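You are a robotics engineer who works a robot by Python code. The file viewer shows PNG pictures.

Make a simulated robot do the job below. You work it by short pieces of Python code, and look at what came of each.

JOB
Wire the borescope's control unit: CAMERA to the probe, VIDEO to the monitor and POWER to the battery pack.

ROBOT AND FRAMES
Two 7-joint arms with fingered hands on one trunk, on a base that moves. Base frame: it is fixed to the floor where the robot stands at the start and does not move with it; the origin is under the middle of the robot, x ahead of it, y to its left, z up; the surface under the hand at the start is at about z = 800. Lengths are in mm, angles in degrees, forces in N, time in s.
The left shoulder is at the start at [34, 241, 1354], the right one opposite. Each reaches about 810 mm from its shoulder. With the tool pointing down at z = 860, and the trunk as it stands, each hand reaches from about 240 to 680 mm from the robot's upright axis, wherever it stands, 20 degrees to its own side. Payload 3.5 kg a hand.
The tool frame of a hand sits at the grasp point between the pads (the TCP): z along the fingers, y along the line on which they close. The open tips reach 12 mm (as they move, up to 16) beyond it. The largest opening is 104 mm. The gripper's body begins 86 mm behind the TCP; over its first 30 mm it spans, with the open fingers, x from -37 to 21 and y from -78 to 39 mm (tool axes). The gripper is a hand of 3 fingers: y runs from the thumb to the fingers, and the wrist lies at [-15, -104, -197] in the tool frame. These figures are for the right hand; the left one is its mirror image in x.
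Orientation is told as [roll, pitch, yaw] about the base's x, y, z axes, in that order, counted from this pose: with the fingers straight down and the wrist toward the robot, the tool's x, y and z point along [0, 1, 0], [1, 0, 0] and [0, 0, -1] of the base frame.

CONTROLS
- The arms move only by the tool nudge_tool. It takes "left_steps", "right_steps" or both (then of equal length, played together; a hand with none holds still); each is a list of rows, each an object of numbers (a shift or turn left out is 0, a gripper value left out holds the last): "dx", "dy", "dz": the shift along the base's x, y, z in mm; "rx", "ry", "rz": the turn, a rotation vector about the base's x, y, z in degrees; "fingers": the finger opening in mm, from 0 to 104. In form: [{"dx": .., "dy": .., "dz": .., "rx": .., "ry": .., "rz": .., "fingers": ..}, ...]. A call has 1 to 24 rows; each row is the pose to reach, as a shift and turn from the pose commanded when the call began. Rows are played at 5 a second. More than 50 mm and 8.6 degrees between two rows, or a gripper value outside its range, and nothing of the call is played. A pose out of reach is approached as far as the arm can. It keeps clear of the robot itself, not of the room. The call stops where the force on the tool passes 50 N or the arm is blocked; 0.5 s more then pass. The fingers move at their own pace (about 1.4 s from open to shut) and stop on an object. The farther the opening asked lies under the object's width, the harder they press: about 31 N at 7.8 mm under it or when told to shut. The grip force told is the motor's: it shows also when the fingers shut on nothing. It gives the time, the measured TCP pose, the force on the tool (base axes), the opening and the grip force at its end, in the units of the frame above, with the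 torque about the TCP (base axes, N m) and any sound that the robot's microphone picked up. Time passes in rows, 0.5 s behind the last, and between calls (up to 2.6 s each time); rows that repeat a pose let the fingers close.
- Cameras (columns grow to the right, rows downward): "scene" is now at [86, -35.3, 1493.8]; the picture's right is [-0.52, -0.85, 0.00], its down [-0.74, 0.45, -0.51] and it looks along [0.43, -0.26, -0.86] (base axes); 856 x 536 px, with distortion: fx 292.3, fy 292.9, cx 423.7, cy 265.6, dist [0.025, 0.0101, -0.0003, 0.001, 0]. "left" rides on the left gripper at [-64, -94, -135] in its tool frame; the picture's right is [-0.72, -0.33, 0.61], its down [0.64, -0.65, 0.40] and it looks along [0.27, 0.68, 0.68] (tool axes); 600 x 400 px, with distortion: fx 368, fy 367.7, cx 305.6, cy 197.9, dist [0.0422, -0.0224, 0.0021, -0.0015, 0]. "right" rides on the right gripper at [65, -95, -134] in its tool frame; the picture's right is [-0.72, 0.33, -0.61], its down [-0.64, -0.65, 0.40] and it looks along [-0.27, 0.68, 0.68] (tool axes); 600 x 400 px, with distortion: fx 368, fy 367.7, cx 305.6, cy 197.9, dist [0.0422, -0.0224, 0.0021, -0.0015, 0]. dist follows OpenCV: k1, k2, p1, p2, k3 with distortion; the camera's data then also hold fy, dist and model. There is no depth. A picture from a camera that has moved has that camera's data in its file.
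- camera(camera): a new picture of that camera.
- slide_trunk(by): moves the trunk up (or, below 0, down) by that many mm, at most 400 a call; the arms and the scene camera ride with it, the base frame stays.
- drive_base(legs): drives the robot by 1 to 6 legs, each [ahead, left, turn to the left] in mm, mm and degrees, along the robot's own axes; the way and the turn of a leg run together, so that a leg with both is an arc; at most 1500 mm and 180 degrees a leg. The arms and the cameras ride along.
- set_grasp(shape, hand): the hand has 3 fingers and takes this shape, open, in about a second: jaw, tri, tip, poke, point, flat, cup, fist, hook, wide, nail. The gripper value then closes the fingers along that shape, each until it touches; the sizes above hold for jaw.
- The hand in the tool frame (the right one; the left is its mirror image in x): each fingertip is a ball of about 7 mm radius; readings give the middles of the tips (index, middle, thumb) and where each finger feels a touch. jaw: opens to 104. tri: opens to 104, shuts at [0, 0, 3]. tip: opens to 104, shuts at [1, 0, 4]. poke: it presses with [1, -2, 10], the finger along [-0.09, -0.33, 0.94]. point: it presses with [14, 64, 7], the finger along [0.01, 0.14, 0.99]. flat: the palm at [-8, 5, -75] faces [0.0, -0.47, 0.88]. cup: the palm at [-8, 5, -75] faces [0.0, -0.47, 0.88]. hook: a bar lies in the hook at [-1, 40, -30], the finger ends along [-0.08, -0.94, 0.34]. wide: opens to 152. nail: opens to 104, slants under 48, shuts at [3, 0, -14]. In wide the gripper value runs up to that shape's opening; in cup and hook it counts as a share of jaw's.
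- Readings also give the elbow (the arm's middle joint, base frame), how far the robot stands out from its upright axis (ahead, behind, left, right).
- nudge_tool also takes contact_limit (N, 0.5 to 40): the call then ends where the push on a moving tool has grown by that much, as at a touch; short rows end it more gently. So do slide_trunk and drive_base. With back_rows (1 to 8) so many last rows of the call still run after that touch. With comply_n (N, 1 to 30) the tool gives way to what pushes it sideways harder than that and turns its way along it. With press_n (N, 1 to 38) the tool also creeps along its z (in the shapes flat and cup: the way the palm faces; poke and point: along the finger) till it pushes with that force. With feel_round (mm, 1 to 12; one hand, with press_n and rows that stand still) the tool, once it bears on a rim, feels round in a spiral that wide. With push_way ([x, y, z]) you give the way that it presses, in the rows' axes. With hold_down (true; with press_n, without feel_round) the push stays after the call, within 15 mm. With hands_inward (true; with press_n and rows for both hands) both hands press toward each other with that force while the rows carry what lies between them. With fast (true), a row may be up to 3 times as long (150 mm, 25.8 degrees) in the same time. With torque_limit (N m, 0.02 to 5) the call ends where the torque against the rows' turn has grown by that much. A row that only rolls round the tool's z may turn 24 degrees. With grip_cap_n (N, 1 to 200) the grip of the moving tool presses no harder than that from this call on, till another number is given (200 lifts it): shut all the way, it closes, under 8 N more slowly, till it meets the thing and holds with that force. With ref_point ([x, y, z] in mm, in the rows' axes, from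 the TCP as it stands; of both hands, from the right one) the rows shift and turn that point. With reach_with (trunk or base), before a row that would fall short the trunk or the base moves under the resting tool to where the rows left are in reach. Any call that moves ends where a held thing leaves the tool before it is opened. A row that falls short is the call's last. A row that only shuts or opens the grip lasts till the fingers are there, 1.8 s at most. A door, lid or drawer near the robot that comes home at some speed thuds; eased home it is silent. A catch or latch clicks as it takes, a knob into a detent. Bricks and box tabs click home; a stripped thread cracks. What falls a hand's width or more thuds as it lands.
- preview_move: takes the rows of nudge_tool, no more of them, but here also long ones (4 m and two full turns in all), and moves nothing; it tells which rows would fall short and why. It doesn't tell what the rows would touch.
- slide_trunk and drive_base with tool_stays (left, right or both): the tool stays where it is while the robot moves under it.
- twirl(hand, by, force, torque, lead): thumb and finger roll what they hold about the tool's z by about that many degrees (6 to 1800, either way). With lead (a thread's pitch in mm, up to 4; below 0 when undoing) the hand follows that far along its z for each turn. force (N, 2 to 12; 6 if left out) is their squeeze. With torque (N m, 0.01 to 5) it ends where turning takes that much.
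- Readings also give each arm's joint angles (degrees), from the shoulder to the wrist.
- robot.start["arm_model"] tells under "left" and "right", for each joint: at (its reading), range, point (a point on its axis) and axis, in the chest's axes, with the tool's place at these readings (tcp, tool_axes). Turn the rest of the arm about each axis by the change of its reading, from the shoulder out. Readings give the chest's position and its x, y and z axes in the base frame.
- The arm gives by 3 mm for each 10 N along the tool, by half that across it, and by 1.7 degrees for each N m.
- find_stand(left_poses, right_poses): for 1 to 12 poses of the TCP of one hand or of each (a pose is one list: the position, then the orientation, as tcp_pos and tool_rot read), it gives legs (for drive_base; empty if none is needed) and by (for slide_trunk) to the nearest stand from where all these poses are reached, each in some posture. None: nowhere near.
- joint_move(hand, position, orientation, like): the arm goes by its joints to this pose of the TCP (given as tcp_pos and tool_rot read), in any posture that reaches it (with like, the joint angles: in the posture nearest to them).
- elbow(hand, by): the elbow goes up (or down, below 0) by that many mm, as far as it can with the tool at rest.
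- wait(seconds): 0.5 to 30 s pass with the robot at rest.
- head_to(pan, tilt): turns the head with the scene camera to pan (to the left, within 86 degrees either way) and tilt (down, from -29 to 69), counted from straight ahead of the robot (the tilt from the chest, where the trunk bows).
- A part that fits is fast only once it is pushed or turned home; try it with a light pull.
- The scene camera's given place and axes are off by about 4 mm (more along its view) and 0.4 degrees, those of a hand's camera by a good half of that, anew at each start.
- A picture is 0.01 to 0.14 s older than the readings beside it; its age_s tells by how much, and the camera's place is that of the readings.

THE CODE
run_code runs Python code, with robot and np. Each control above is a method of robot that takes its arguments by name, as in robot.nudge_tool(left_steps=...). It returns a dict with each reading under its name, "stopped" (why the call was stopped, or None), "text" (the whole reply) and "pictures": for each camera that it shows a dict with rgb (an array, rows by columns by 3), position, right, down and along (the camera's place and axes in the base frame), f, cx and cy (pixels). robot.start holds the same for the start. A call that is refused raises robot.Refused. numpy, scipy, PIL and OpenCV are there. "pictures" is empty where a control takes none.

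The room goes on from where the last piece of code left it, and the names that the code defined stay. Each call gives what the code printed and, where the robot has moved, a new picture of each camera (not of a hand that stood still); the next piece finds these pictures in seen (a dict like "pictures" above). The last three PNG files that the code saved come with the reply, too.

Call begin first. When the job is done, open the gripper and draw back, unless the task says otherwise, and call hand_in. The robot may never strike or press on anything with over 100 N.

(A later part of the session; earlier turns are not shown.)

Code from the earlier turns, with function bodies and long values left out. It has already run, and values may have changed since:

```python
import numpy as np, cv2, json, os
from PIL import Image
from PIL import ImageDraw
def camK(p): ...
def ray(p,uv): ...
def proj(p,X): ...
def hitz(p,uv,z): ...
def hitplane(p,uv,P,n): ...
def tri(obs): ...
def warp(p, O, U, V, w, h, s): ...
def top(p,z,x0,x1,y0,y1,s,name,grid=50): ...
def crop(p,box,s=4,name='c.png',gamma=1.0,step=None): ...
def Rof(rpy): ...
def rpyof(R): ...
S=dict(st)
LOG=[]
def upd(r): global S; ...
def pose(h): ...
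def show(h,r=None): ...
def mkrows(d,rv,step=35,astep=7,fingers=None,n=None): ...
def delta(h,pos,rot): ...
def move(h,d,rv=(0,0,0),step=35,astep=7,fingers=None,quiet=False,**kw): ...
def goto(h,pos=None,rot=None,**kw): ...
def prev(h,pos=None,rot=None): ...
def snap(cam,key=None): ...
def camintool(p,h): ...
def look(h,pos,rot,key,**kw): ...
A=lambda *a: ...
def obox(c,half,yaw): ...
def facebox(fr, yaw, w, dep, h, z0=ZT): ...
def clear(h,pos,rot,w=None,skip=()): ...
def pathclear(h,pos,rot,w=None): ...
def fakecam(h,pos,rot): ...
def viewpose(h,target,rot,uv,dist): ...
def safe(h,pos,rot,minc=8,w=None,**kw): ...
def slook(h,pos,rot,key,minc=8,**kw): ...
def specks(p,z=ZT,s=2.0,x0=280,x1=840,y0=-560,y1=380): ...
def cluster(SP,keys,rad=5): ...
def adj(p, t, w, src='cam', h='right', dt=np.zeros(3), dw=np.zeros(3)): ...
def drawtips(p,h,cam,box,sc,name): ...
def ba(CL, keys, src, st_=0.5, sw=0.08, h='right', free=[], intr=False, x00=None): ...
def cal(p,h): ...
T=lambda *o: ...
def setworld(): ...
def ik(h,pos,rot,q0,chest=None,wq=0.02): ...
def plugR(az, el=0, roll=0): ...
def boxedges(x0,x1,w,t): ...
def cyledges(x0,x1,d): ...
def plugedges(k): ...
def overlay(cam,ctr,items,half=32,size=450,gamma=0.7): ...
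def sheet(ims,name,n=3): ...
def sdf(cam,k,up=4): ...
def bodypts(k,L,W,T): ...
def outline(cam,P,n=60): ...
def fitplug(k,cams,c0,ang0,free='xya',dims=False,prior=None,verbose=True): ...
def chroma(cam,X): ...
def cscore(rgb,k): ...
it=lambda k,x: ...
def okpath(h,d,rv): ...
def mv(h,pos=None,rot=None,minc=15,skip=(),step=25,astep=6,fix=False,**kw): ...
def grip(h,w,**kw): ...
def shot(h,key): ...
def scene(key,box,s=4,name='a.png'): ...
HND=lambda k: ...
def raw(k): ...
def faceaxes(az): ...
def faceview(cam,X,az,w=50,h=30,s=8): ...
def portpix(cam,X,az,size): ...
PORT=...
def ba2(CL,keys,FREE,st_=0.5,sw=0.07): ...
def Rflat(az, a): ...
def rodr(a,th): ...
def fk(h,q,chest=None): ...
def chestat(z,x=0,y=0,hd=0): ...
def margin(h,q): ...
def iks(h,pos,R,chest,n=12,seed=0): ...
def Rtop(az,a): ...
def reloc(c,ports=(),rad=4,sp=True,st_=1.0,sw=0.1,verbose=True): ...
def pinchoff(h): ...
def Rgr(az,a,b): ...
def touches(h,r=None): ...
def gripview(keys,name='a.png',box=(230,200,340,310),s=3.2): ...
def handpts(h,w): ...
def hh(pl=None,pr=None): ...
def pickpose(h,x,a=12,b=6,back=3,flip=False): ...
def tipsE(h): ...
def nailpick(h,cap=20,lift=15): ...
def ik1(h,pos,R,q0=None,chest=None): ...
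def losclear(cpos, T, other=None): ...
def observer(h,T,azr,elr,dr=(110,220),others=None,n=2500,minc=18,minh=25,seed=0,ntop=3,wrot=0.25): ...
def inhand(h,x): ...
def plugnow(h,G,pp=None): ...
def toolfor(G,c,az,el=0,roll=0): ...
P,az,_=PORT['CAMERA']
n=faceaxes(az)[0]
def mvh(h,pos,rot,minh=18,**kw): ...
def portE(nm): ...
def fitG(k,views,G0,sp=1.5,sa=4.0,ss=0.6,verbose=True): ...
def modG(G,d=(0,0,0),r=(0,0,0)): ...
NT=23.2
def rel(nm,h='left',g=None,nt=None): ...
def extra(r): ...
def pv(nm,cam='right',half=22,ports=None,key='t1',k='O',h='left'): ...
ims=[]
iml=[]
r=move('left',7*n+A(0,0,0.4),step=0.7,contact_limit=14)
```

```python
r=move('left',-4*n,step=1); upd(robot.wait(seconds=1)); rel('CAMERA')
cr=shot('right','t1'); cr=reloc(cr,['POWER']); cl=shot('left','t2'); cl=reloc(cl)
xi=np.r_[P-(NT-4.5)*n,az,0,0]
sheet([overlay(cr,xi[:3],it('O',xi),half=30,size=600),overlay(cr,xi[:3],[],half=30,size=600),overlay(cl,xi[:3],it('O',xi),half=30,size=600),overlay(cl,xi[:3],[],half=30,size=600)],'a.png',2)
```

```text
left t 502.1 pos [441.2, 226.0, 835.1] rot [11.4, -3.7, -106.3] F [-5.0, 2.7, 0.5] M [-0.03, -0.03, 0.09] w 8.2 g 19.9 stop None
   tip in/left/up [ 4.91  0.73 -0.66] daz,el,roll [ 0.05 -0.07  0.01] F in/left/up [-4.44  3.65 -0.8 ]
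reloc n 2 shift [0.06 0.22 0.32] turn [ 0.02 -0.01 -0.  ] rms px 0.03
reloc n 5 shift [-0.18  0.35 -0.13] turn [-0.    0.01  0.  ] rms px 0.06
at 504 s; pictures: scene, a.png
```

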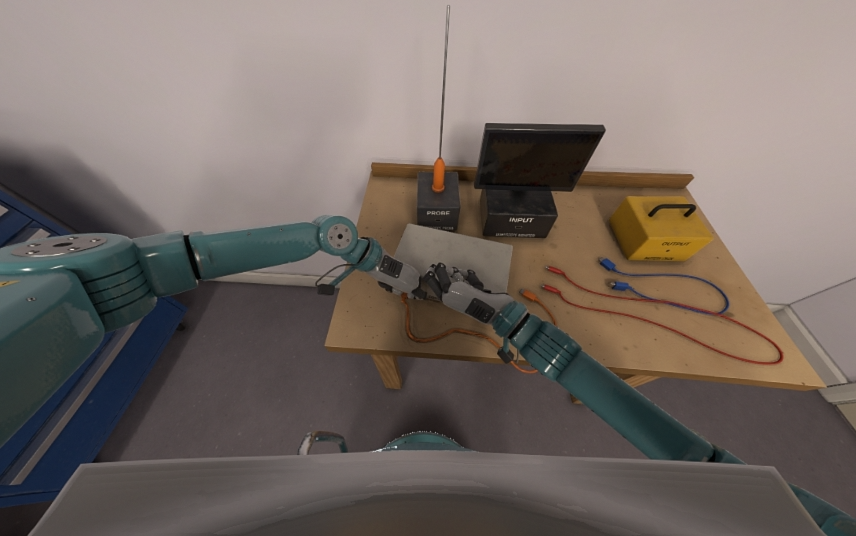

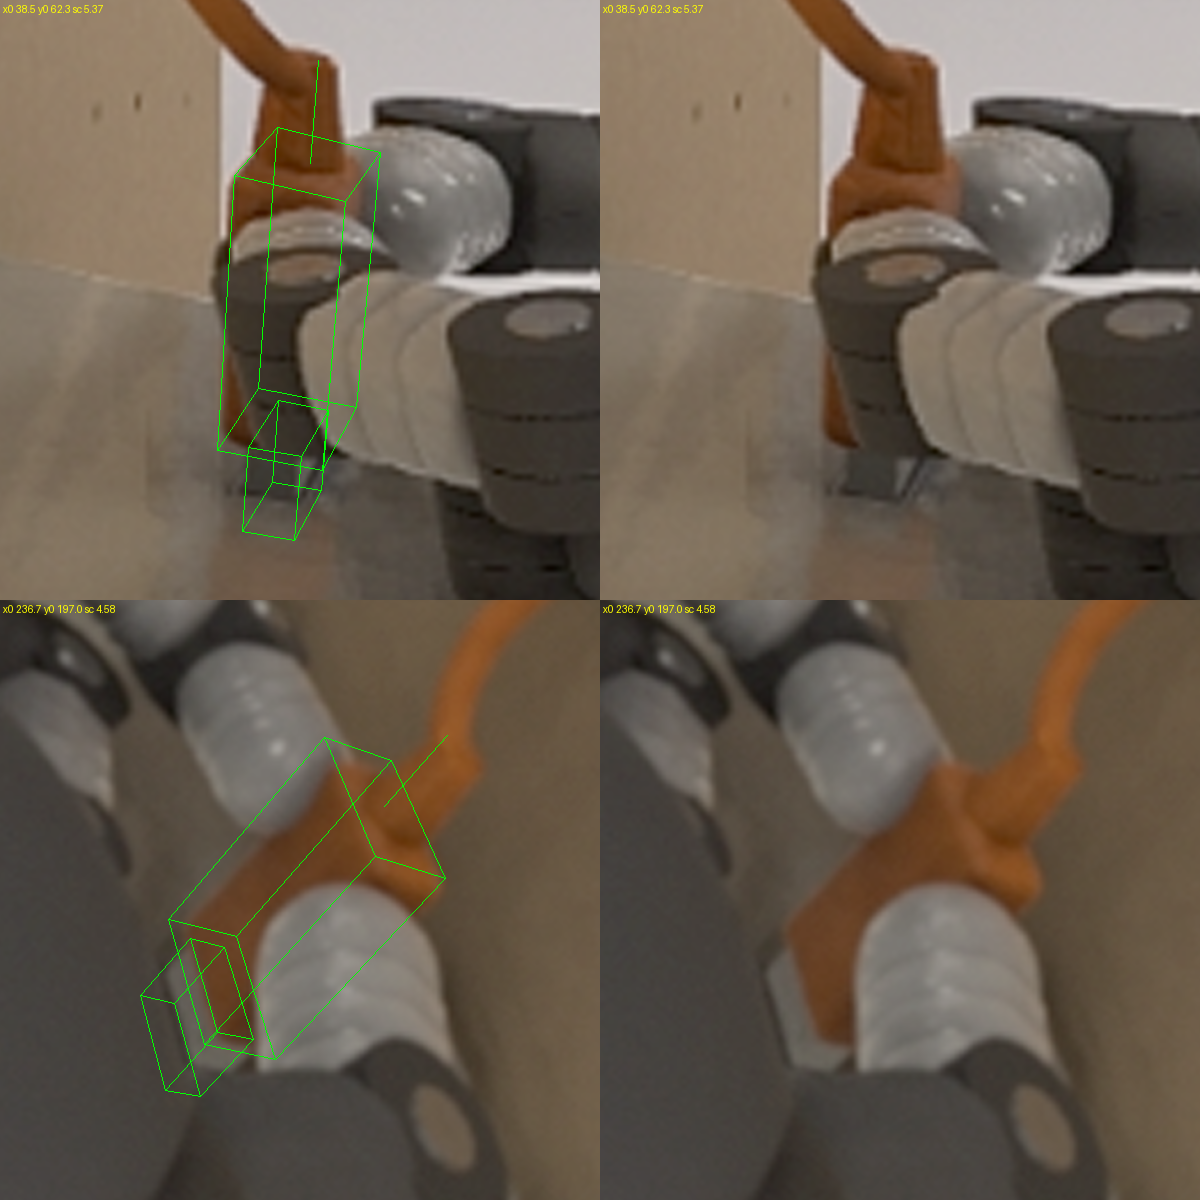

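```python
move('left',-1.5*n+1.2*faceaxes(az)[1]+A(0,0,0.8),step=1); rel('CAMERA')
mvh('right',[450,110,985],[-50,-22,85],step=15,astep=5)
mvh('right',[490,100,975],[0,-5,65],step=15,astep=5)
upd(robot.set_grasp(shape='poke',hand='right'))
mvh('right',[515,160,925],[0,-5,65],skip=('cu',),step=15); print(hh())
r=move('right',[0,0,-30],step=3,contact_limit=3); print(touches('right'))
r=upd(robot.nudge_tool(right_steps=[dict(dz=0)]*8,press_n=22,push_way=[0,0,-1],hold_down=True)); show('right'); extra(r); rel('CAMERA')
```

```text
left t 504.9 pos [439.5, 226.4, 836.9] rot [11.4, -3.8, -106.2] F [-1.6, 3.3, -0.2] M [-0.04, -0.08, 0.08] w 8.2 g 19.8 stop None
   tip in/left/up [3.24 0.79 0.84] daz,el,roll [ 0.05 -0.07  0.01] F in/left/up [-2.42  2.75 -0.2 ]
right t 506.3 pos [448.1, 111.4, 983.5] rot [-49.9, -21.8, 85.0] F [0.2, 0.2, 0.5] M [0.01, 0.01, -0.05] w 28.2 g 0.0 stop None
   q [20.7, 45.4, -47.2, 126.8, 14.5, -26.3, -18.7] {'cu': 28.9}
right t 508.8 pos [491.5, 99.7, 977.5] rot [0.3, -5.2, 64.8] F [0.7, 0.4, 0.4] M [0.01, -0.01, 0.04] w 28.2 g 0.1 stop None
   q [54.9, 36.3, -53.9, 99.9, 71.7, -62.7, -16.4] {}
right t 512.1 pos [514.4, 159.2, 924.4] rot [-0.4, -4.9, 64.9] F [0.2, 0.4, 0.2] M [0.03, 0.01, -0.01] w 0.0 g 0.1 stop None
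   q [54.4, 24.1, -58.5, 86.4, 64.6, -57.4, -18.4] {}
61.1
right t 514.7 pos [514.3, 158.2, 900.2] rot [-0.4, -5.0, 64.9] F [-1.4, -0.4, 1.3] M [0.05, 0.03, 0.01] w 0.0 g 0.0 stop stopped in row 10 (right hand): the force on the tool changed by as much as was asked; the commanded pose now lies on the row's line, as far along as the tool got
[array([511.1, 163.9, 891.3]), None, None]
right t 516.9 pos [516.8, 161.1, 900.3] rot [-0.4, -5.8, 65.0] F [-5.2, -3.2, 21.9] M [0.04, 0.15, 0.0] w 0.0 g 0.0 stop None
   | stops so far: 1
   tip in/left/up [ 3.57 -1.21 -0.03] daz,el,roll [-0.04  0.03 -0.09] F in/left/up [ 2.56  2.37 -1.1 ]
at 517 s; pictures: scene, right
```

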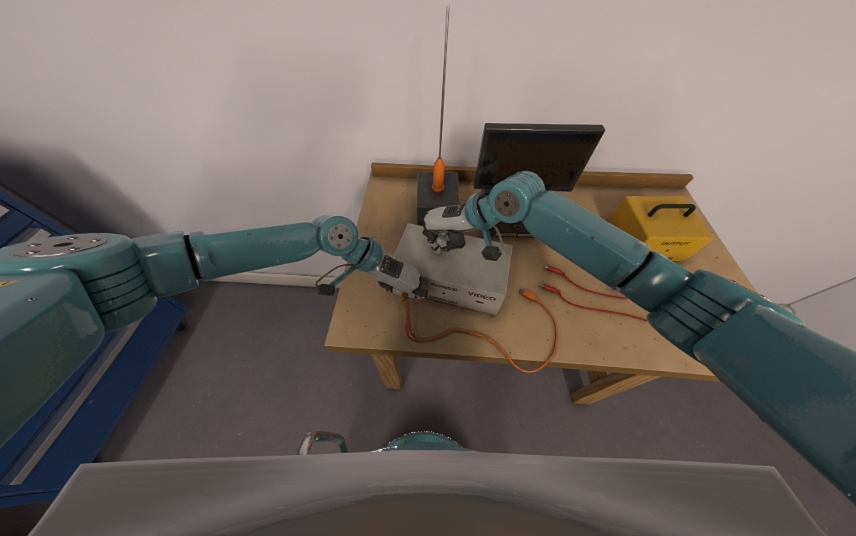

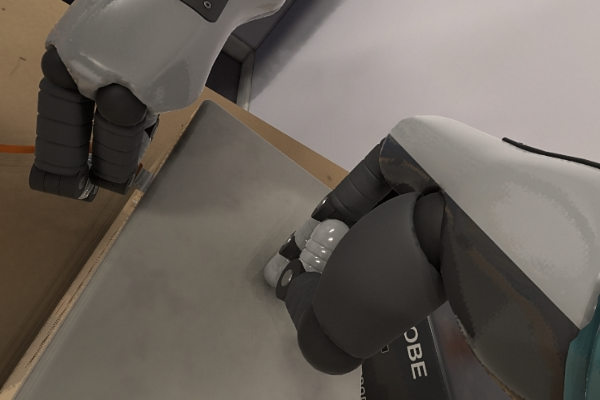

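```python
c=shot('right','t1'); print('camera before the face by',(P-c['position'])@n)
E=[(A(0,y,-45),A(0,y,45)) for y in(0,-20,-40,-60)]+[(A(0,-80,z),A(0,40,z)) for z in(45,0,-45)]
sheet([overlay(c,P+A(-15,-15,25),[(E,P,plugR(az))],half=45,size=700),overlay(c,P+A(-15,-15,25),[],half=45,size=700)],'a.png',2)
print(S['left_fingertips'],LOG[-1].get('left_touch'),S['left_wrist_force'],S['right_wrist_force'])
```

```text
camera before the face by 8.99924515385948
[[-2.8, 12.2, -12.8], [8.1, -1.8, -58.4], [-2.9, -14.9, -14.6]] [[-1.7, 5.0, -11.0], None, [-1.1, -10.0, -11.8]] [2.7, 2.1, -0.9] [-3.4, -3.2, 21.1]
at 517 s; pictures: scene, a.png
```

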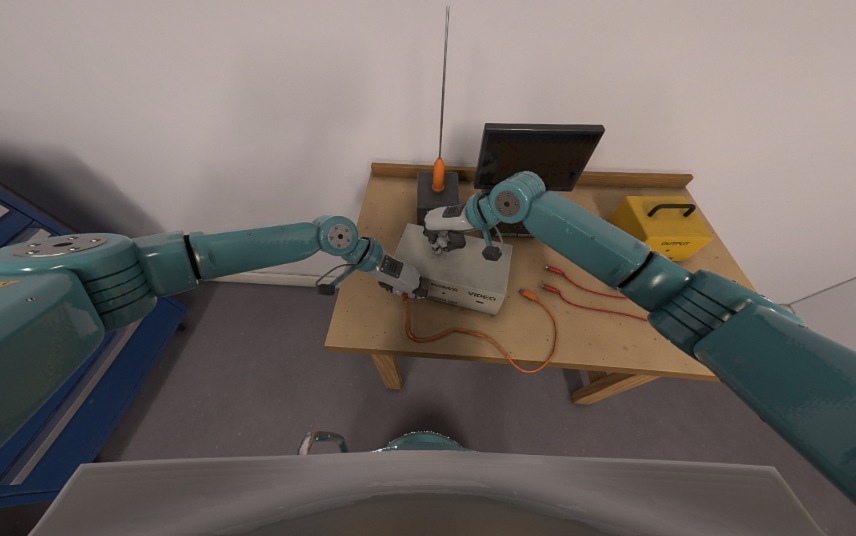

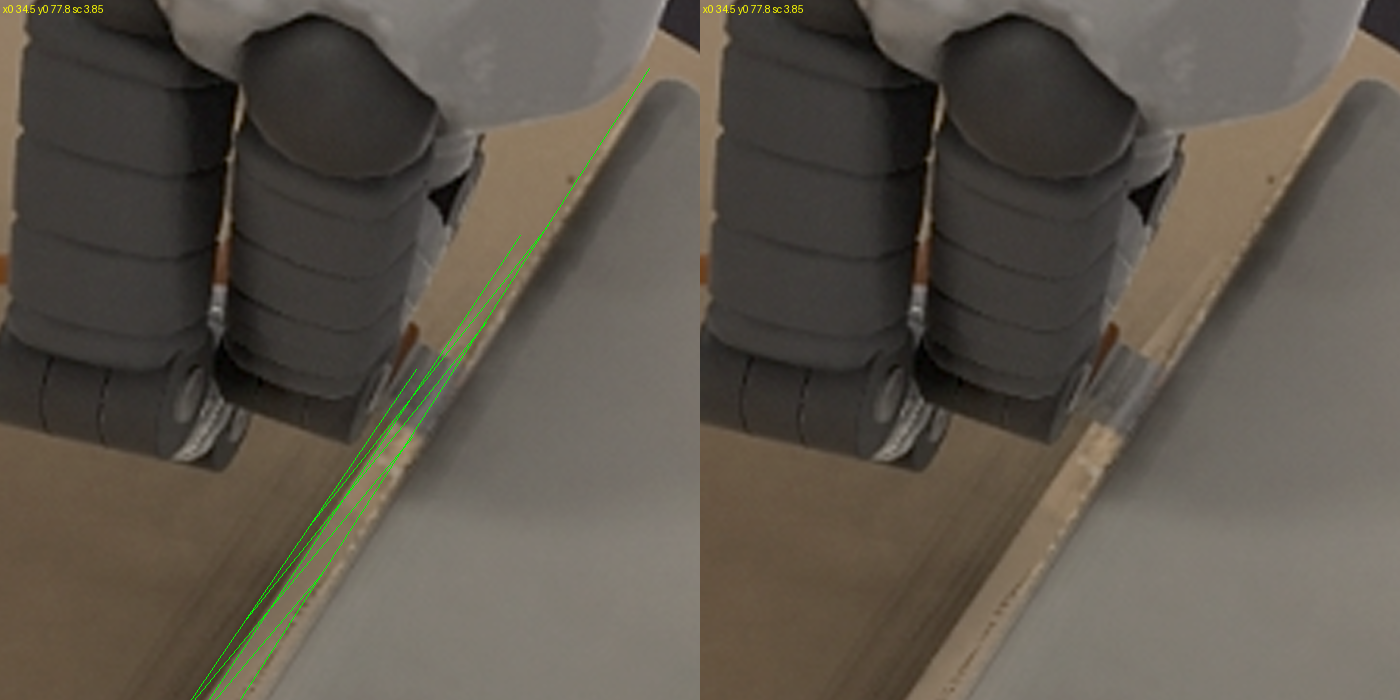

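```python
grip('left',0,grip_cap_n=30)
r=upd(robot.nudge_tool(left_steps=[dict(dz=0)]*14,press_n=19,push_way=[float(v) for v in n])); show('left'); show('right'); extra(r); rel('CAMERA'); print(r['left_fingertips'],r.get('left_touch'))
c=shot('right','t1'); rel('CAMERA')
cl=shot('left','t2')
sheet([overlay(c,P+A(-10,-5,10),[],half=35,size=600),overlay(cl,P-15*n,[],half=30,size=600)],'a.png',2)
```

```text
left t 518.2 pos [439.1, 224.7, 836.1] rot [11.5, -3.9, -106.2] F [2.2, 2.4, -0.2] M [0.0, 0.04, 0.03] w 7.8 g 29.7 stop None
   tips [[-4.5, 10.2, -13.0], [8.1, -1.8, -58.4], [-2.9, -14.9, -14.6]] [[-1.6, 6.1, -10.5], None, [-1.3, -9.5, -9.8]]
left t 521.3 pos [443.2, 221.7, 836.9] rot [11.1, -3.5, -106.6] F [-16.5, 6.0, 1.7] M [0.02, -0.19, 0.09] w 8.0 g 29.8 stop None
right t 521.3 pos [514.4, 157.7, 901.4] rot [-0.6, -5.6, 65.0] F [-6.4, -7.3, 23.2] M [0.07, 0.09, 0.06] w 0.0 g 0.0 stop None
   | stops so far: 1
   tip in/left/up [ 8.12 -2.96  0.73] daz,el,roll [-0.37 -0.37  0.31] F in/left/up [-17.5    1.37   1.7 ]
[[-3.7, 10.1, -14.1], [8.1, -1.8, -58.4], [-6.8, -16.0, -15.0]] [[-4.7, 6.9, -10.9], None, [-5.4, -10.3, -9.4]]
   tip in/left/up [ 8.19 -2.84  0.63] daz,el,roll [-0.37 -0.37  0.31] F in/left/up [-17.17   1.67   1.8 ]
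at 522 s; pictures: scene, left, a.png
```

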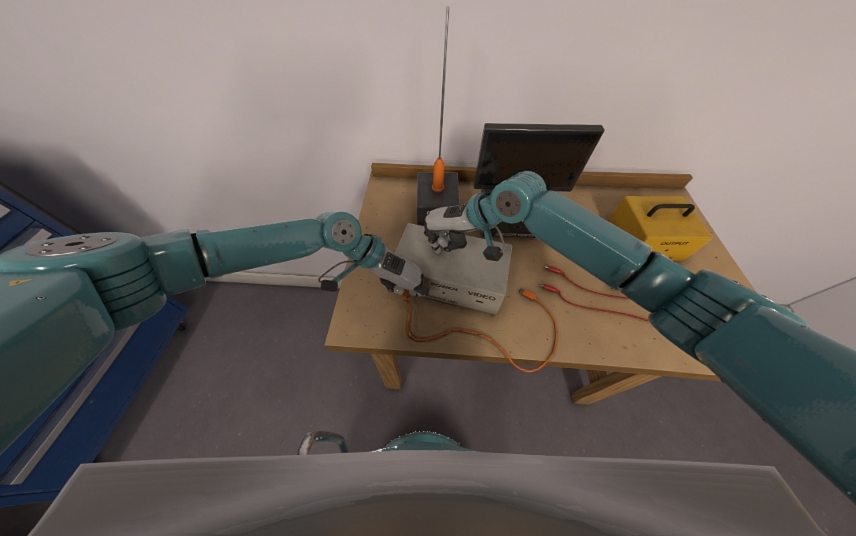

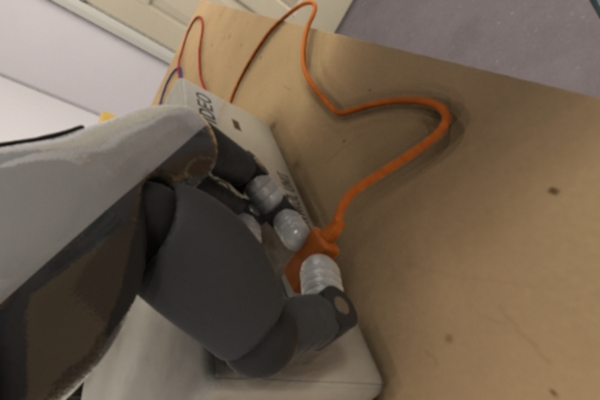

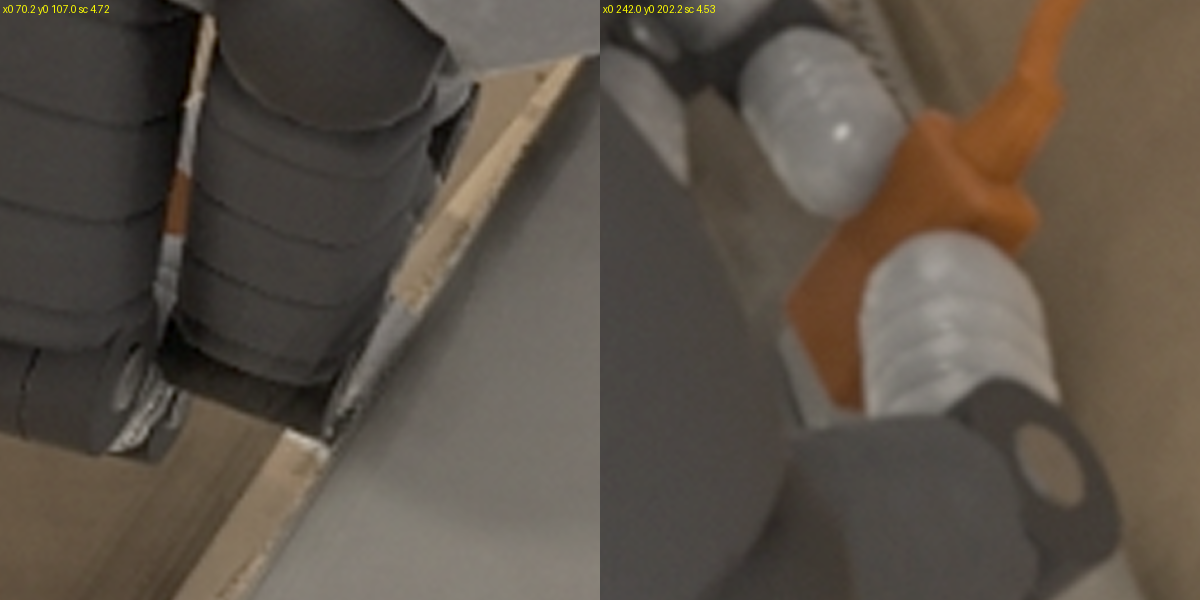

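```python
u=faceaxes(az)[1]
def gapview(name='a.png'):
    c=shot('right','t1'); cl=shot('left','t2')
    sheet([overlay(c,P+A(-6,0,4),[],half=22,size=500),overlay(cl,P-12*n,[],half=22,size=500)],name,2)
for i in range(3):
    r=move('left',-3.5*n-0.7*u,step=1,quiet=True); upd(robot.wait(seconds=0.5)); rel('CAMERA')
    if np.array(S['left_wrist_force'])@n>-3: break
gapview('a.png'); print(S['left_fingertips'])
```

```text
tip in/left/up [ 8.03 -2.69  0.8 ] daz,el,roll [-0.26 -0.17  0.11] F in/left/up [-9.84  1.42  2.  ]
   tip in/left/up [ 7.19 -1.66  0.68] daz,el,roll [-0.24  0.03  0.11] F in/left/up [-3.63 -0.38  0.1 ]
   tip in/left/up [ 6.75 -0.4   1.48] daz,el,roll [-0.14  0.03  0.11] F in/left/up [ 1.31 -0.99  0.1 ]
[[-2.3, 10.0, -12.9], [8.1, -1.8, -58.4], [-4.9, -14.0, -14.2]]
at 528 s; pictures: scene, a.png
```

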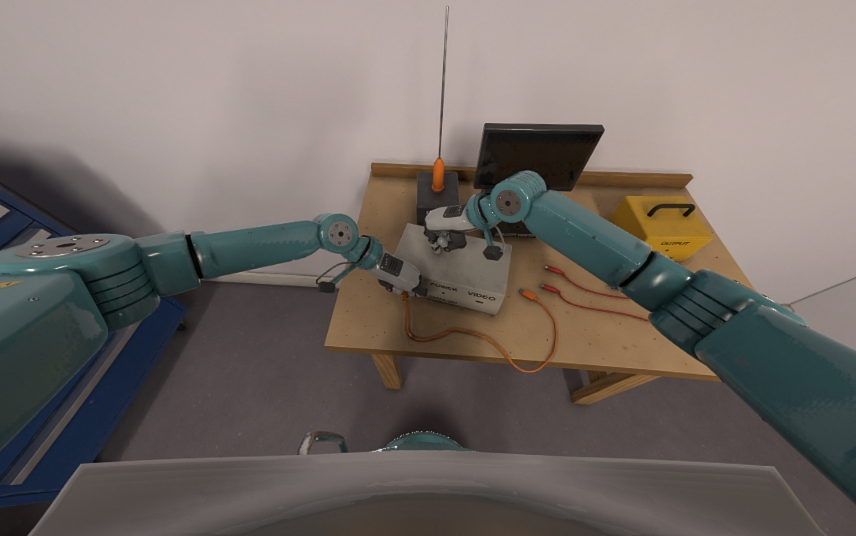

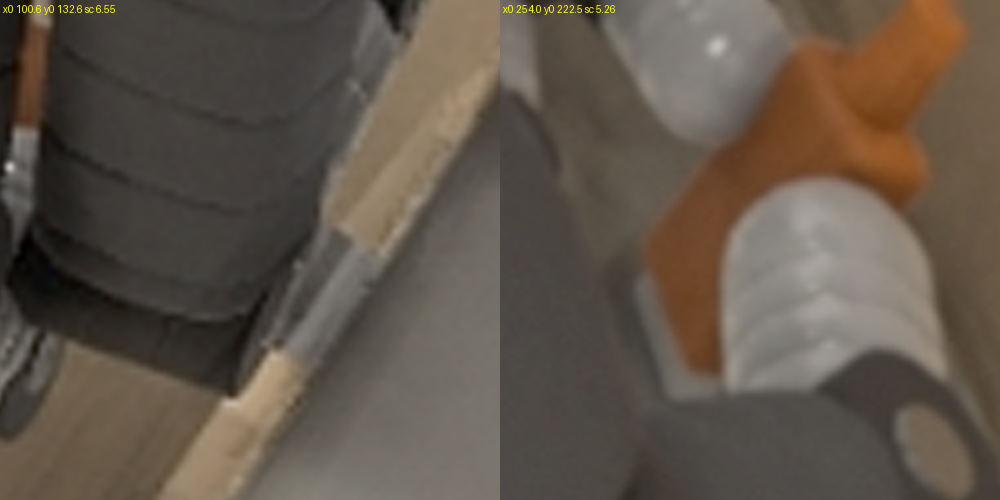

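```python
def wiggle(h,n_,u_,F,al=1.2,av=1.0,cyc=3,bias=(0,0,0)):
    rows=[]
    for i in range(cyc*6):
        a=2*np.pi*(i+1)/6; d=al*np.sin(a)*u_+A(0,0,av*(np.cos(a)))+np.array(bias,float)
        rows.append(dict(dx=float(d[0]),dy=float(d[1]),dz=float(d[2])))
    rows+=[dict(dx=float(bias[0]),dy=float(bias[1]),dz=float(bias[2]))]*3
    r=upd(robot.nudge_tool(**{h+'_steps':rows},press_n=F,push_way=[float(v) for v in n_])); show(h,r); extra(r); return r
r=wiggle('left',n,u,14,1.5,1.5,bias=-1.5*u+A(0,0,-0.5)); rel('CAMERA'); print(r['left_fingertips'],r.get('left_touch'))
gapview('a.png')
```

```text
left t 532.8 pos [446.7, 224.5, 836.8] rot [11.2, -3.8, -106.8] F [-15.0, -0.6, 2.7] M [0.02, -0.25, -0.06] w 7.7 g 30.1 stop None
   | stops so far: 1
   tip in/left/up [10.73  0.65  0.66] daz,el,roll [-0.56 -0.27  0.01] F in/left/up [-14.29  -4.59   2.7 ]
[[-4.3, 10.4, -13.1], [8.1, -1.8, -58.4], [-6.9, -14.0, -14.6]] [[-2.9, 6.1, -11.5], [17.7, 24.4, -28.3], [-4.9, -8.4, -10.9]]
at 534 s; pictures: scene, right, left, a.png
```

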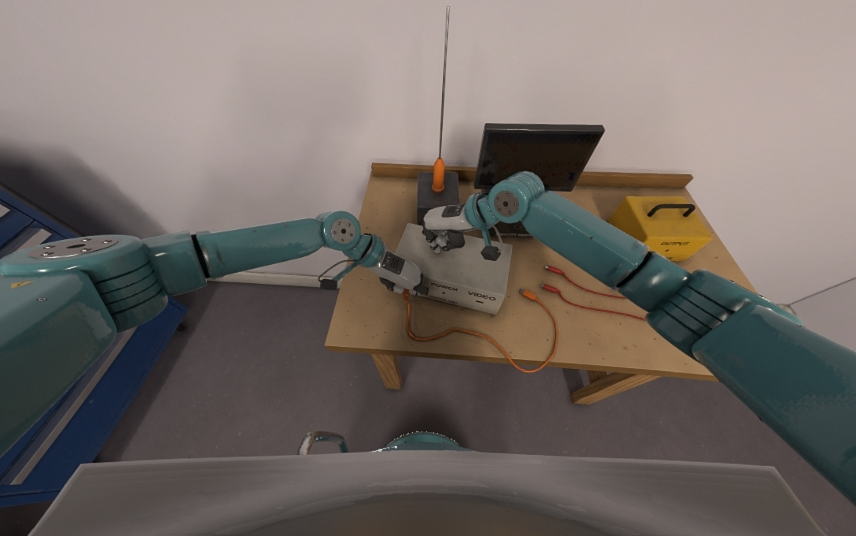

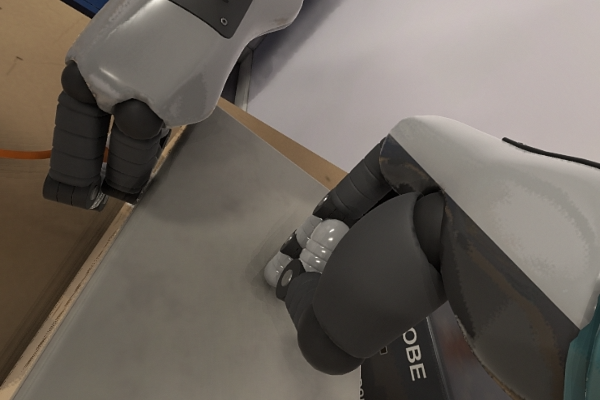

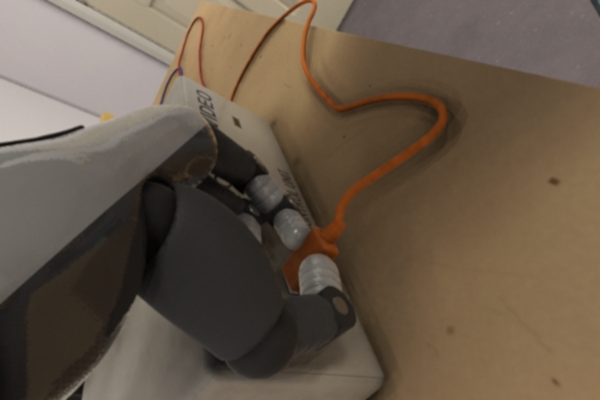

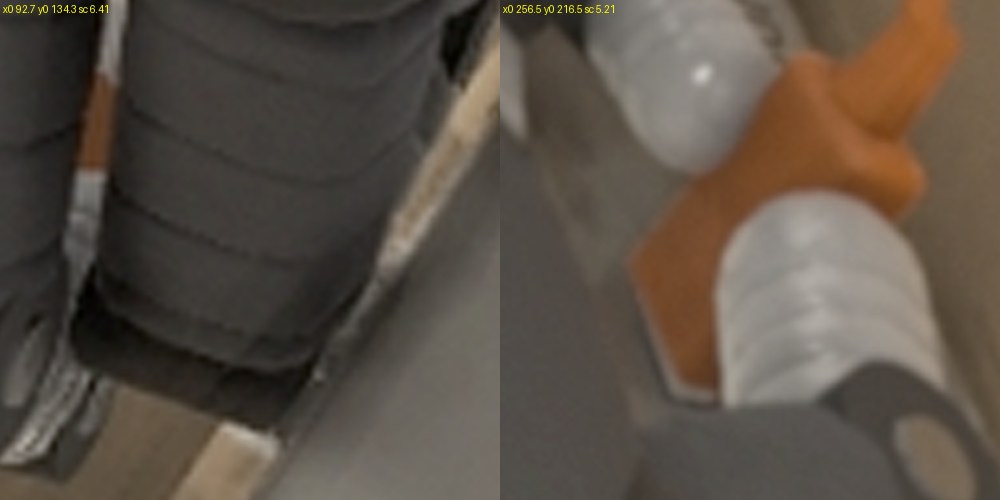

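```python
def unload(h,n_,lim=1.5,st=2.5):
    for i in range(8):
        F=np.array(S[h+'_wrist_force'])@n_
        if F>-lim: break
        move(h,-min(st*1.6,-F*0.42)*n_,step=1.5,quiet=True); upd(robot.wait(seconds=0.5))
    show(h)
unload('left',n); rel('CAMERA')
grip('left',32)
move('left',-8*n+A(0,0,45),step=8)
cl=shot('left','t2')
r=move('right',[0,0,40],step=10)
mvh('left',[400,330,930],None)
mvh('right',[430,150,935],[-20,-15,80])
c=shot('right','r31')
xi=np.r_[P-14*n,az,0,0]
sheet([overlay(c,P-10*n,it('O',xi)+portE('CAMERA'),half=30,size=600),overlay(c,P-10*n,[],half=30,size=600)],'a.png',2)
```

```text
left t 536.9 pos [445.8, 224.7, 837.6] rot [11.5, -3.9, -106.7] F [-2.3, -5.2, 0.5] M [0.05, -0.05, -0.11] w 7.6 g 30.1 stop None
   tip in/left/up [9.76 0.66 1.57] daz,el,roll [-0.44  0.03 -0.09] F in/left/up [-0.83 -5.63  0.5 ]
left t 539.5 pos [445.0, 224.8, 836.6] rot [11.6, -3.9, -106.7] F [-1.0, 2.6, -0.4] M [-0.05, -0.03, -0.05] w 32.5 g 0.0 stop None
   tips [[-2.5, 24.3, -14.0], [9.2, -4.2, -41.8], [-1.8, -24.2, -14.8]] [None, [18.2, 35.4, -28.2], None]
left t 542.0 pos [439.7, 226.8, 879.9] rot [11.5, -3.9, -106.7] F [-0.1, -0.1, -0.3] M [-0.01, -0.06, 0.01] w 32.5 g 0.1 stop None
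right t 543.7 pos [515.3, 158.0, 923.3] rot [-0.3, -4.9, 65.0] F [-0.2, -0.7, -0.5] M [0.0, -0.02, 0.02] w 0.0 g 0.1 stop None
left t 545.1 pos [400.3, 332.7, 931.6] rot [11.6, -3.8, -106.2] F [0.0, 0.1, -0.5] M [-0.02, 0.03, -0.04] w 32.5 g 0.1 stop None
   q [70.4, 54.4, -86.9, 107.9, 104.5, -47.8, -70.7] {'cu': 11.8}
right t 546.6 pos [429.9, 149.8, 934.7] rot [-19.9, -15.0, 80.2] F [0.1, -0.6, -0.5] M [0.04, 0.01, 0.01] w 0.0 g 0.0 stop None
   q [39.2, 39.6, -58.6, 116.8, 48.2, -43.4, -21.5] {'cu': 21.2}
at 547 s; pictures: scene, right, left, a.png
```

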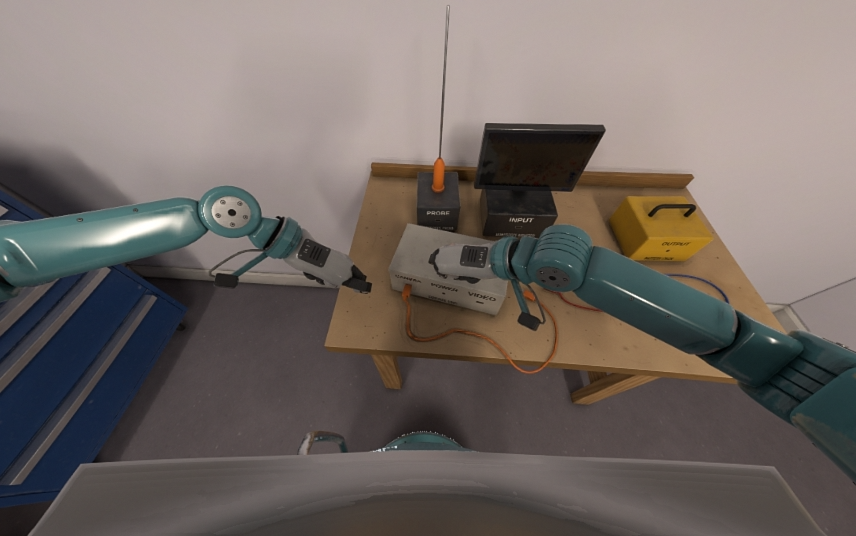

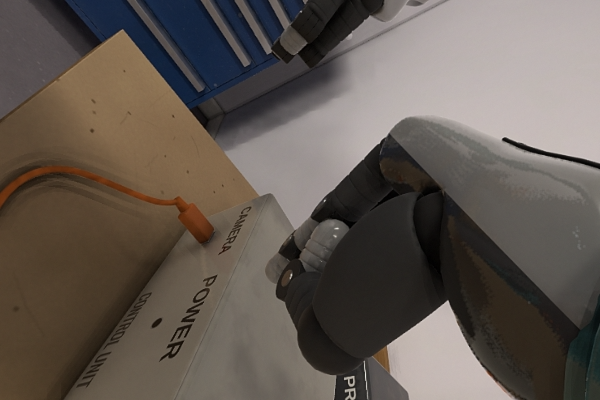

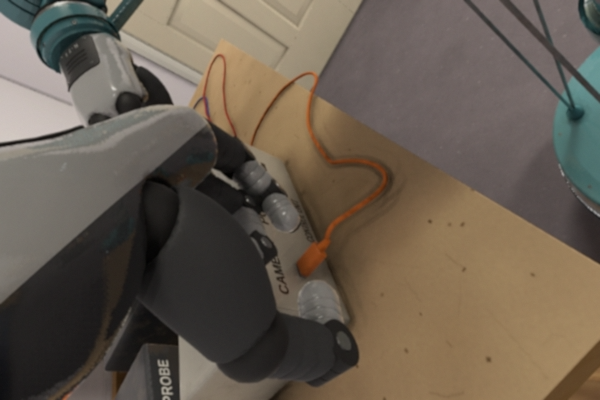

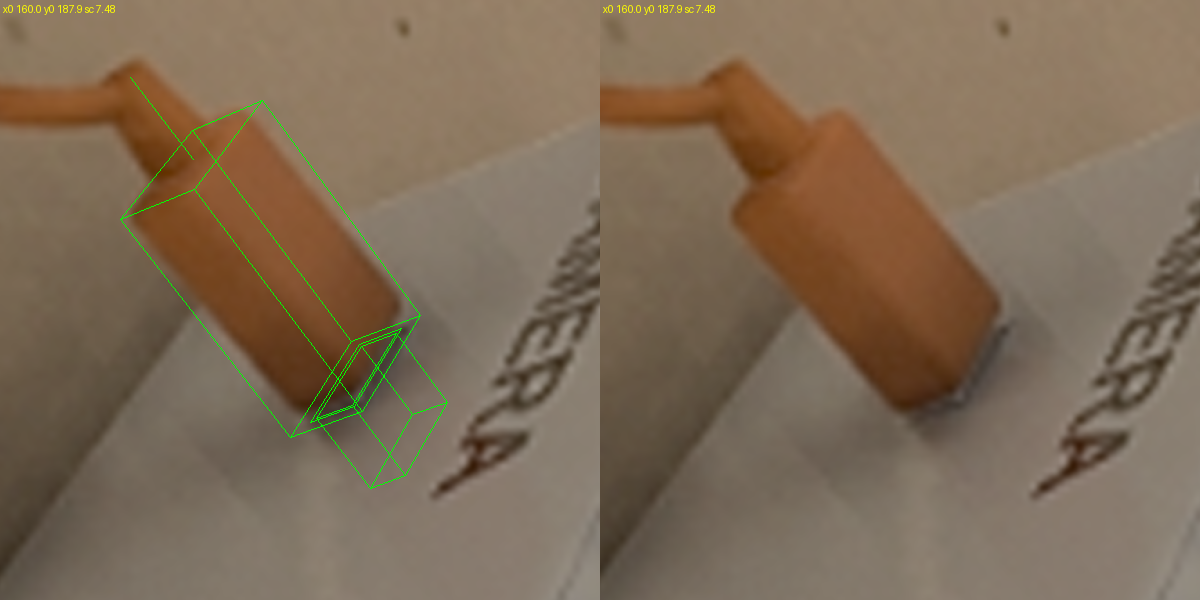

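```python
c=reloc(c)
print('POWER',portpix(c,*PORT['POWER'])[1]-PORT['POWER'][0])
cl=shot('left','t2'); cl=reloc(cl)
d=(P-c['position'])@n; print(d)
mvh('right',pose('right')[0]+(d-4)*n+A(0,0,-8),None)
c2=shot('right','t1'); c2=reloc(c2)
def sideview(c,Pp,azp,name='a.png',s=14):
    # picture of the level plane through the socket: up = into the box
    n_,u_,_=faceaxes(azp); im=warp(c,Pp+8*n_-25*u_,u_,-n_,50,50,s); im=Image.fromarray((255*(im/255.)**0.7).astype(np.uint8)); dr=ImageDraw.Draw(im)
    for k_ in range(0,42,2): dr.line([(0,(8+k_)*s),(20 if k_%10 else 50,(8+k_)*s)],fill=(0,255,0))
    if name: im.save(name)
    return np.array(im)
sheet([sideview(c2,P,az,None),overlay(c2,P-10*n,[],half=22,size=700)],'a.png',2)
```

```text
reloc n 6 shift [-0.45 -0.72 -0.26] turn [ 0.02  0.03 -0.14] rms px 0.15
POWER [-0.1  -0.36  0.25]
reloc n 7 shift [ 0.69 -0.12 -0.72] turn [ 0.02 -0.02 -0.  ] rms px 0.07
103.04833779884635
right t 548.9 pos [526.8, 124.1, 926.6] rot [-19.7, -14.9, 80.1] F [-0.1, 0.1, 0.1] M [0.02, -0.02, 0.02] w 0.0 g 0.1 stop None
   q [50.0, 35.4, -60.3, 93.5, 72.0, -38.7, -44.3] {'cu': 23.8}
reloc n 1 shift [-0.33  0.15  0.22] turn [0.02 0.01 0.02] rms px 0.04
at 549 s; pictures: scene, right, a.png
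```

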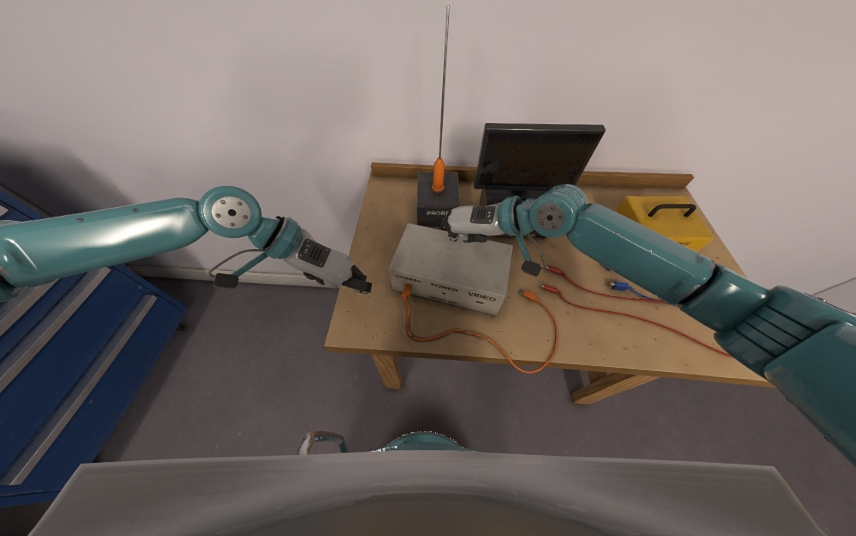

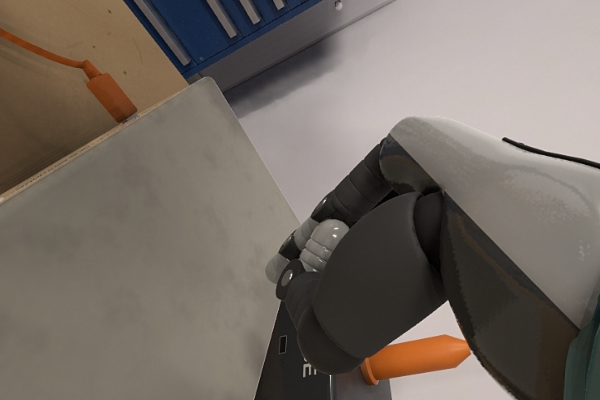

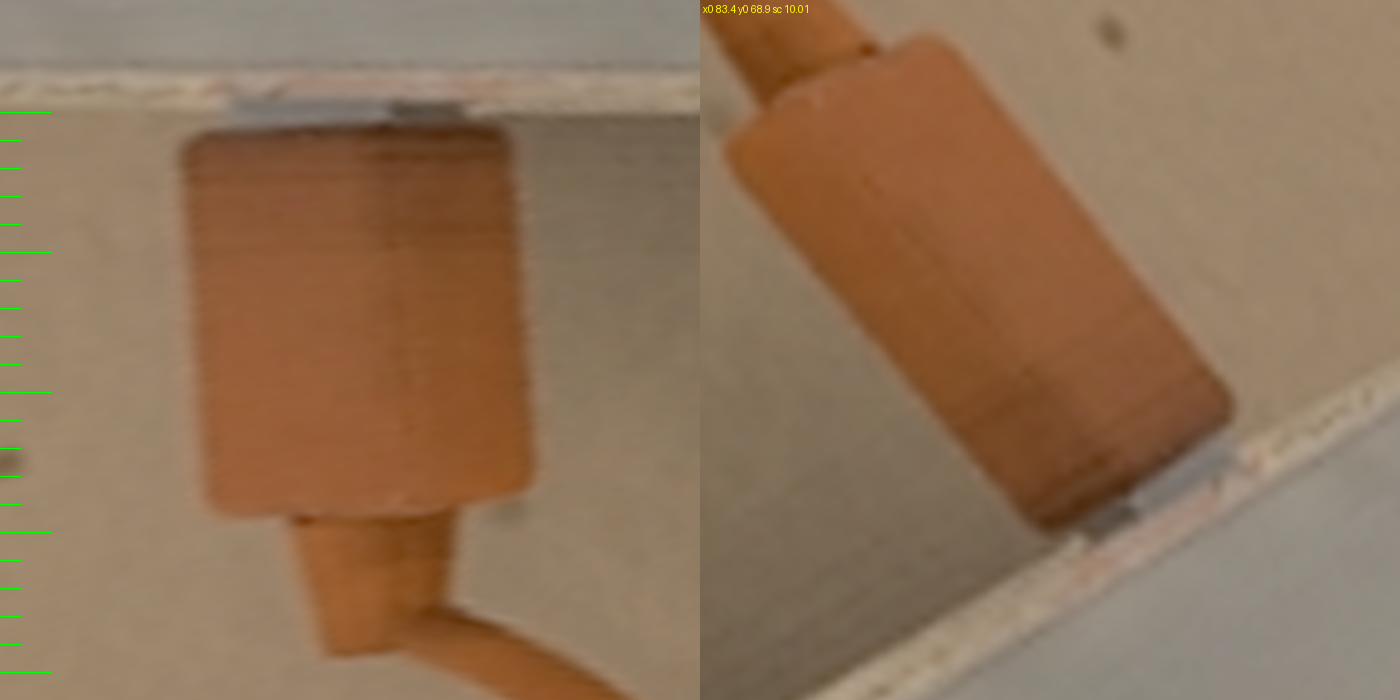

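```python
def brace(pos,rot,F=22,ztop=891):
    mvh('right',A(pos[0],pos[1],ztop+30),rot,skip=('cu','mon','bat','probe'),step=15)
    r=move('right',[0,0,-28],step=3,contact_limit=3); print(touches('right'))
    r=upd(robot.nudge_tool(right_steps=[dict(dz=0)]*8,press_n=F,push_way=[0,0,-1],hold_down=True)); show('right')
PORT['CAMERA']=(P+0.9*n,az,PORT['CAMERA'][2]); P=PORT['CAMERA'][0]
brace([515,155],[0,-5,65])
upd(robot.set_grasp(shape='tip',hand='left')); grip('left',30)
def regrip_pose(h,Pp,azp,dist,a=25,flip=False):
    R=Rgr(azp,a,0) if not flip else Rgr(azp+180,-a,0)
    return Pp-dist*faceaxes(azp)[0]-R@A(0,-1.0,3.5),R
t,R=regrip_pose('left',P+0.8*u,az,23); print(clear('left',t,R))
mvh('left',t+A(0,0,45)-10*n,R,minc=10)
mvh('left',t,R,minc=3,step=5,contact_limit=3)
gapview('a.png')
```

```text
right t 550.8 pos [514.2, 155.6, 922.1] rot [-0.1, -5.0, 65.1] F [0.8, -0.2, -0.1] M [0.01, -0.03, 0.01] w 0.0 g 0.0 stop None
   q [56.1, 25.7, -61.5, 86.2, 67.2, -55.1, -18.5] {}
right t 553.3 pos [513.3, 154.5, 900.4] rot [-0.3, -5.1, 65.2] F [-1.0, -0.4, 1.6] M [0.01, 0.01, 0.03] w 0.0 g 0.1 stop stopped in row 10 (right hand): the force on the tool changed by as much as was asked; the commanded pose now lies on the row's line, as far along as the tool got
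[array([510. , 159.9, 889.8]), None, None]
right t 555.2 pos [516.5, 156.6, 900.1] rot [-0.3, -6.1, 65.2] F [-0.8, -2.6, 21.9] M [0.07, 0.1, 0.03] w 0.0 g 0.0 stop None
left t 559.0 pos [400.0, 332.7, 931.3] rot [11.5, -3.9, -106.2] F [0.4, -0.5, -0.1] M [0.01, -0.01, 0.01] w 28.6 g 0.1 stop None
   tips [[-0.5, 21.7, 4.1], [8.6, -3.7, -46.6], [-0.3, -23.1, 2.7]] None
{'table': 34.0, 'cu': 2.5, 'mon': 249.9, 'screen': 290.2, 'probe': 205.7, 'rod': 242.1, 'bat': 521.1}
left t 560.5 pos [425.2, 228.4, 895.4] rot [24.7, 0.1, -105.2] F [-0.3, 0.2, -0.2] M [0.0, 0.01, 0.0] w 28.6 g 0.0 stop None
   q [67.9, 38.2, -92.4, 106.1, 70.1, -35.0, -46.1] {'cu': 13.0}
Traceback (most recent call last):
  File "code93", line 14, in <module>
    mvh('left',t,R,minc=3,step=5,contact_limit=3)
    ~~~^^^^^^^^^^^^^^^^^^^^^^^^^^^^^^^^^^^^^^^^^^
  File "code74", line 6, in mvh
    return mv(h,pos,rot,**kw)
  File "code29", line 13, in mv
    if bad: raise RuntimeError('too near %s'%bad)
            ^^^^^^^^^^^^^^^^^^^^^^^^^^^^^^^^^^^^^
RuntimeError: too near {'cu': 2.5}
at 561 s; pictures: scene, right, left
```

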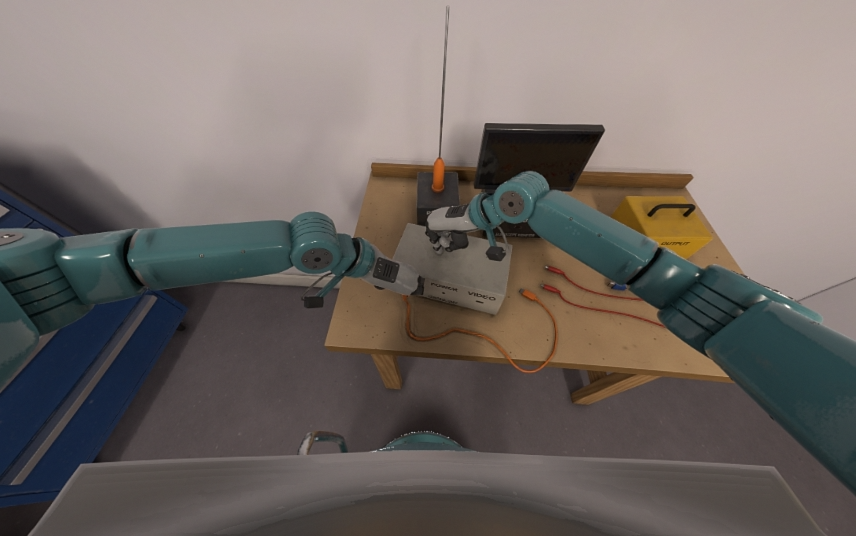

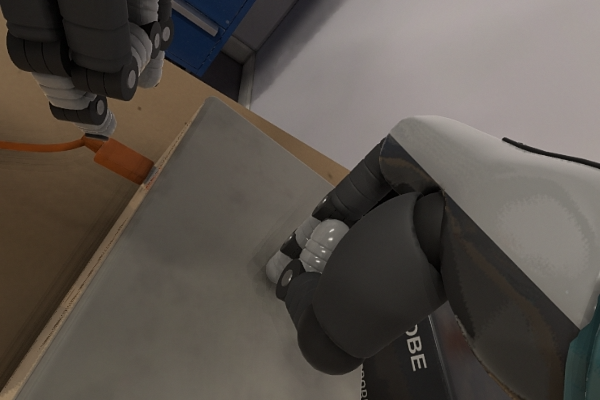

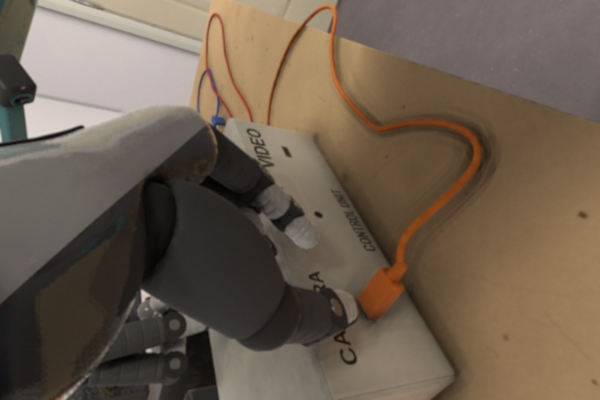

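```python
import inspect
show('left');show('right')
print(t,rpyof(R),P,n,u,az)
```

```text
left t 560.5 pos [425.2, 228.4, 895.4] rot [24.7, 0.1, -105.2] F [-0.3, 0.2, -0.2] M [0.0, 0.01, 0.0] w 28.6 g 0.0 stop None
right t 560.5 pos [515.0, 154.4, 899.9] rot [-0.2, -5.9, 65.4] F [-4.4, -5.0, 23.0] M [0.11, 0.09, 0.07] w 0.0 g 0.0 stop None
[434.23 226.57 848.67] [  25.     0.  -105.5] [458.3  221.77 845.5 ] [ 0.96 -0.27  0.  ] [-0.27 -0.96  0.  ] -15.5
at 561 s; pictures: none, as the robot has not moved
```

```python
mvh('left',t+A(0,0,15),R,skip=('cu',),step=5,contact_limit=3)
mvh('left',t,R,skip=('cu',),step=3,contact_limit=3)
print(S['left_fingertips'],S.get('left_touch'))
cl=shot('left','l200'); cr=shot('right','r200')
sideview(cr,P,az,'a.png')
```

```text
left t 562.6 pos [434.4, 228.6, 862.7] rot [25.1, 0.2, -105.6] F [0.3, -0.3, -0.9] M [-0.01, -0.01, -0.01] w 28.6 g 0.2 stop None
   q [65.3, 35.9, -93.6, 100.0, 71.8, -31.5, -51.8] {}
left t 564.6 pos [433.4, 225.1, 846.3] rot [25.2, -0.4, -105.6] F [0.4, -0.1, -0.2] M [0.03, -0.01, 0.02] w 28.6 g 0.0 stop None
   q [63.6, 34.9, -94.0, 97.7, 71.8, -29.6, -53.4] {'table': 34.0}
[[-0.5, 21.7, 4.1], [8.6, -3.7, -46.6], [-0.3, -23.1, 2.7]] [None, [18.2, 35.4, -28.2], None]
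at 566 s; pictures: scene, right, left, a.png
```

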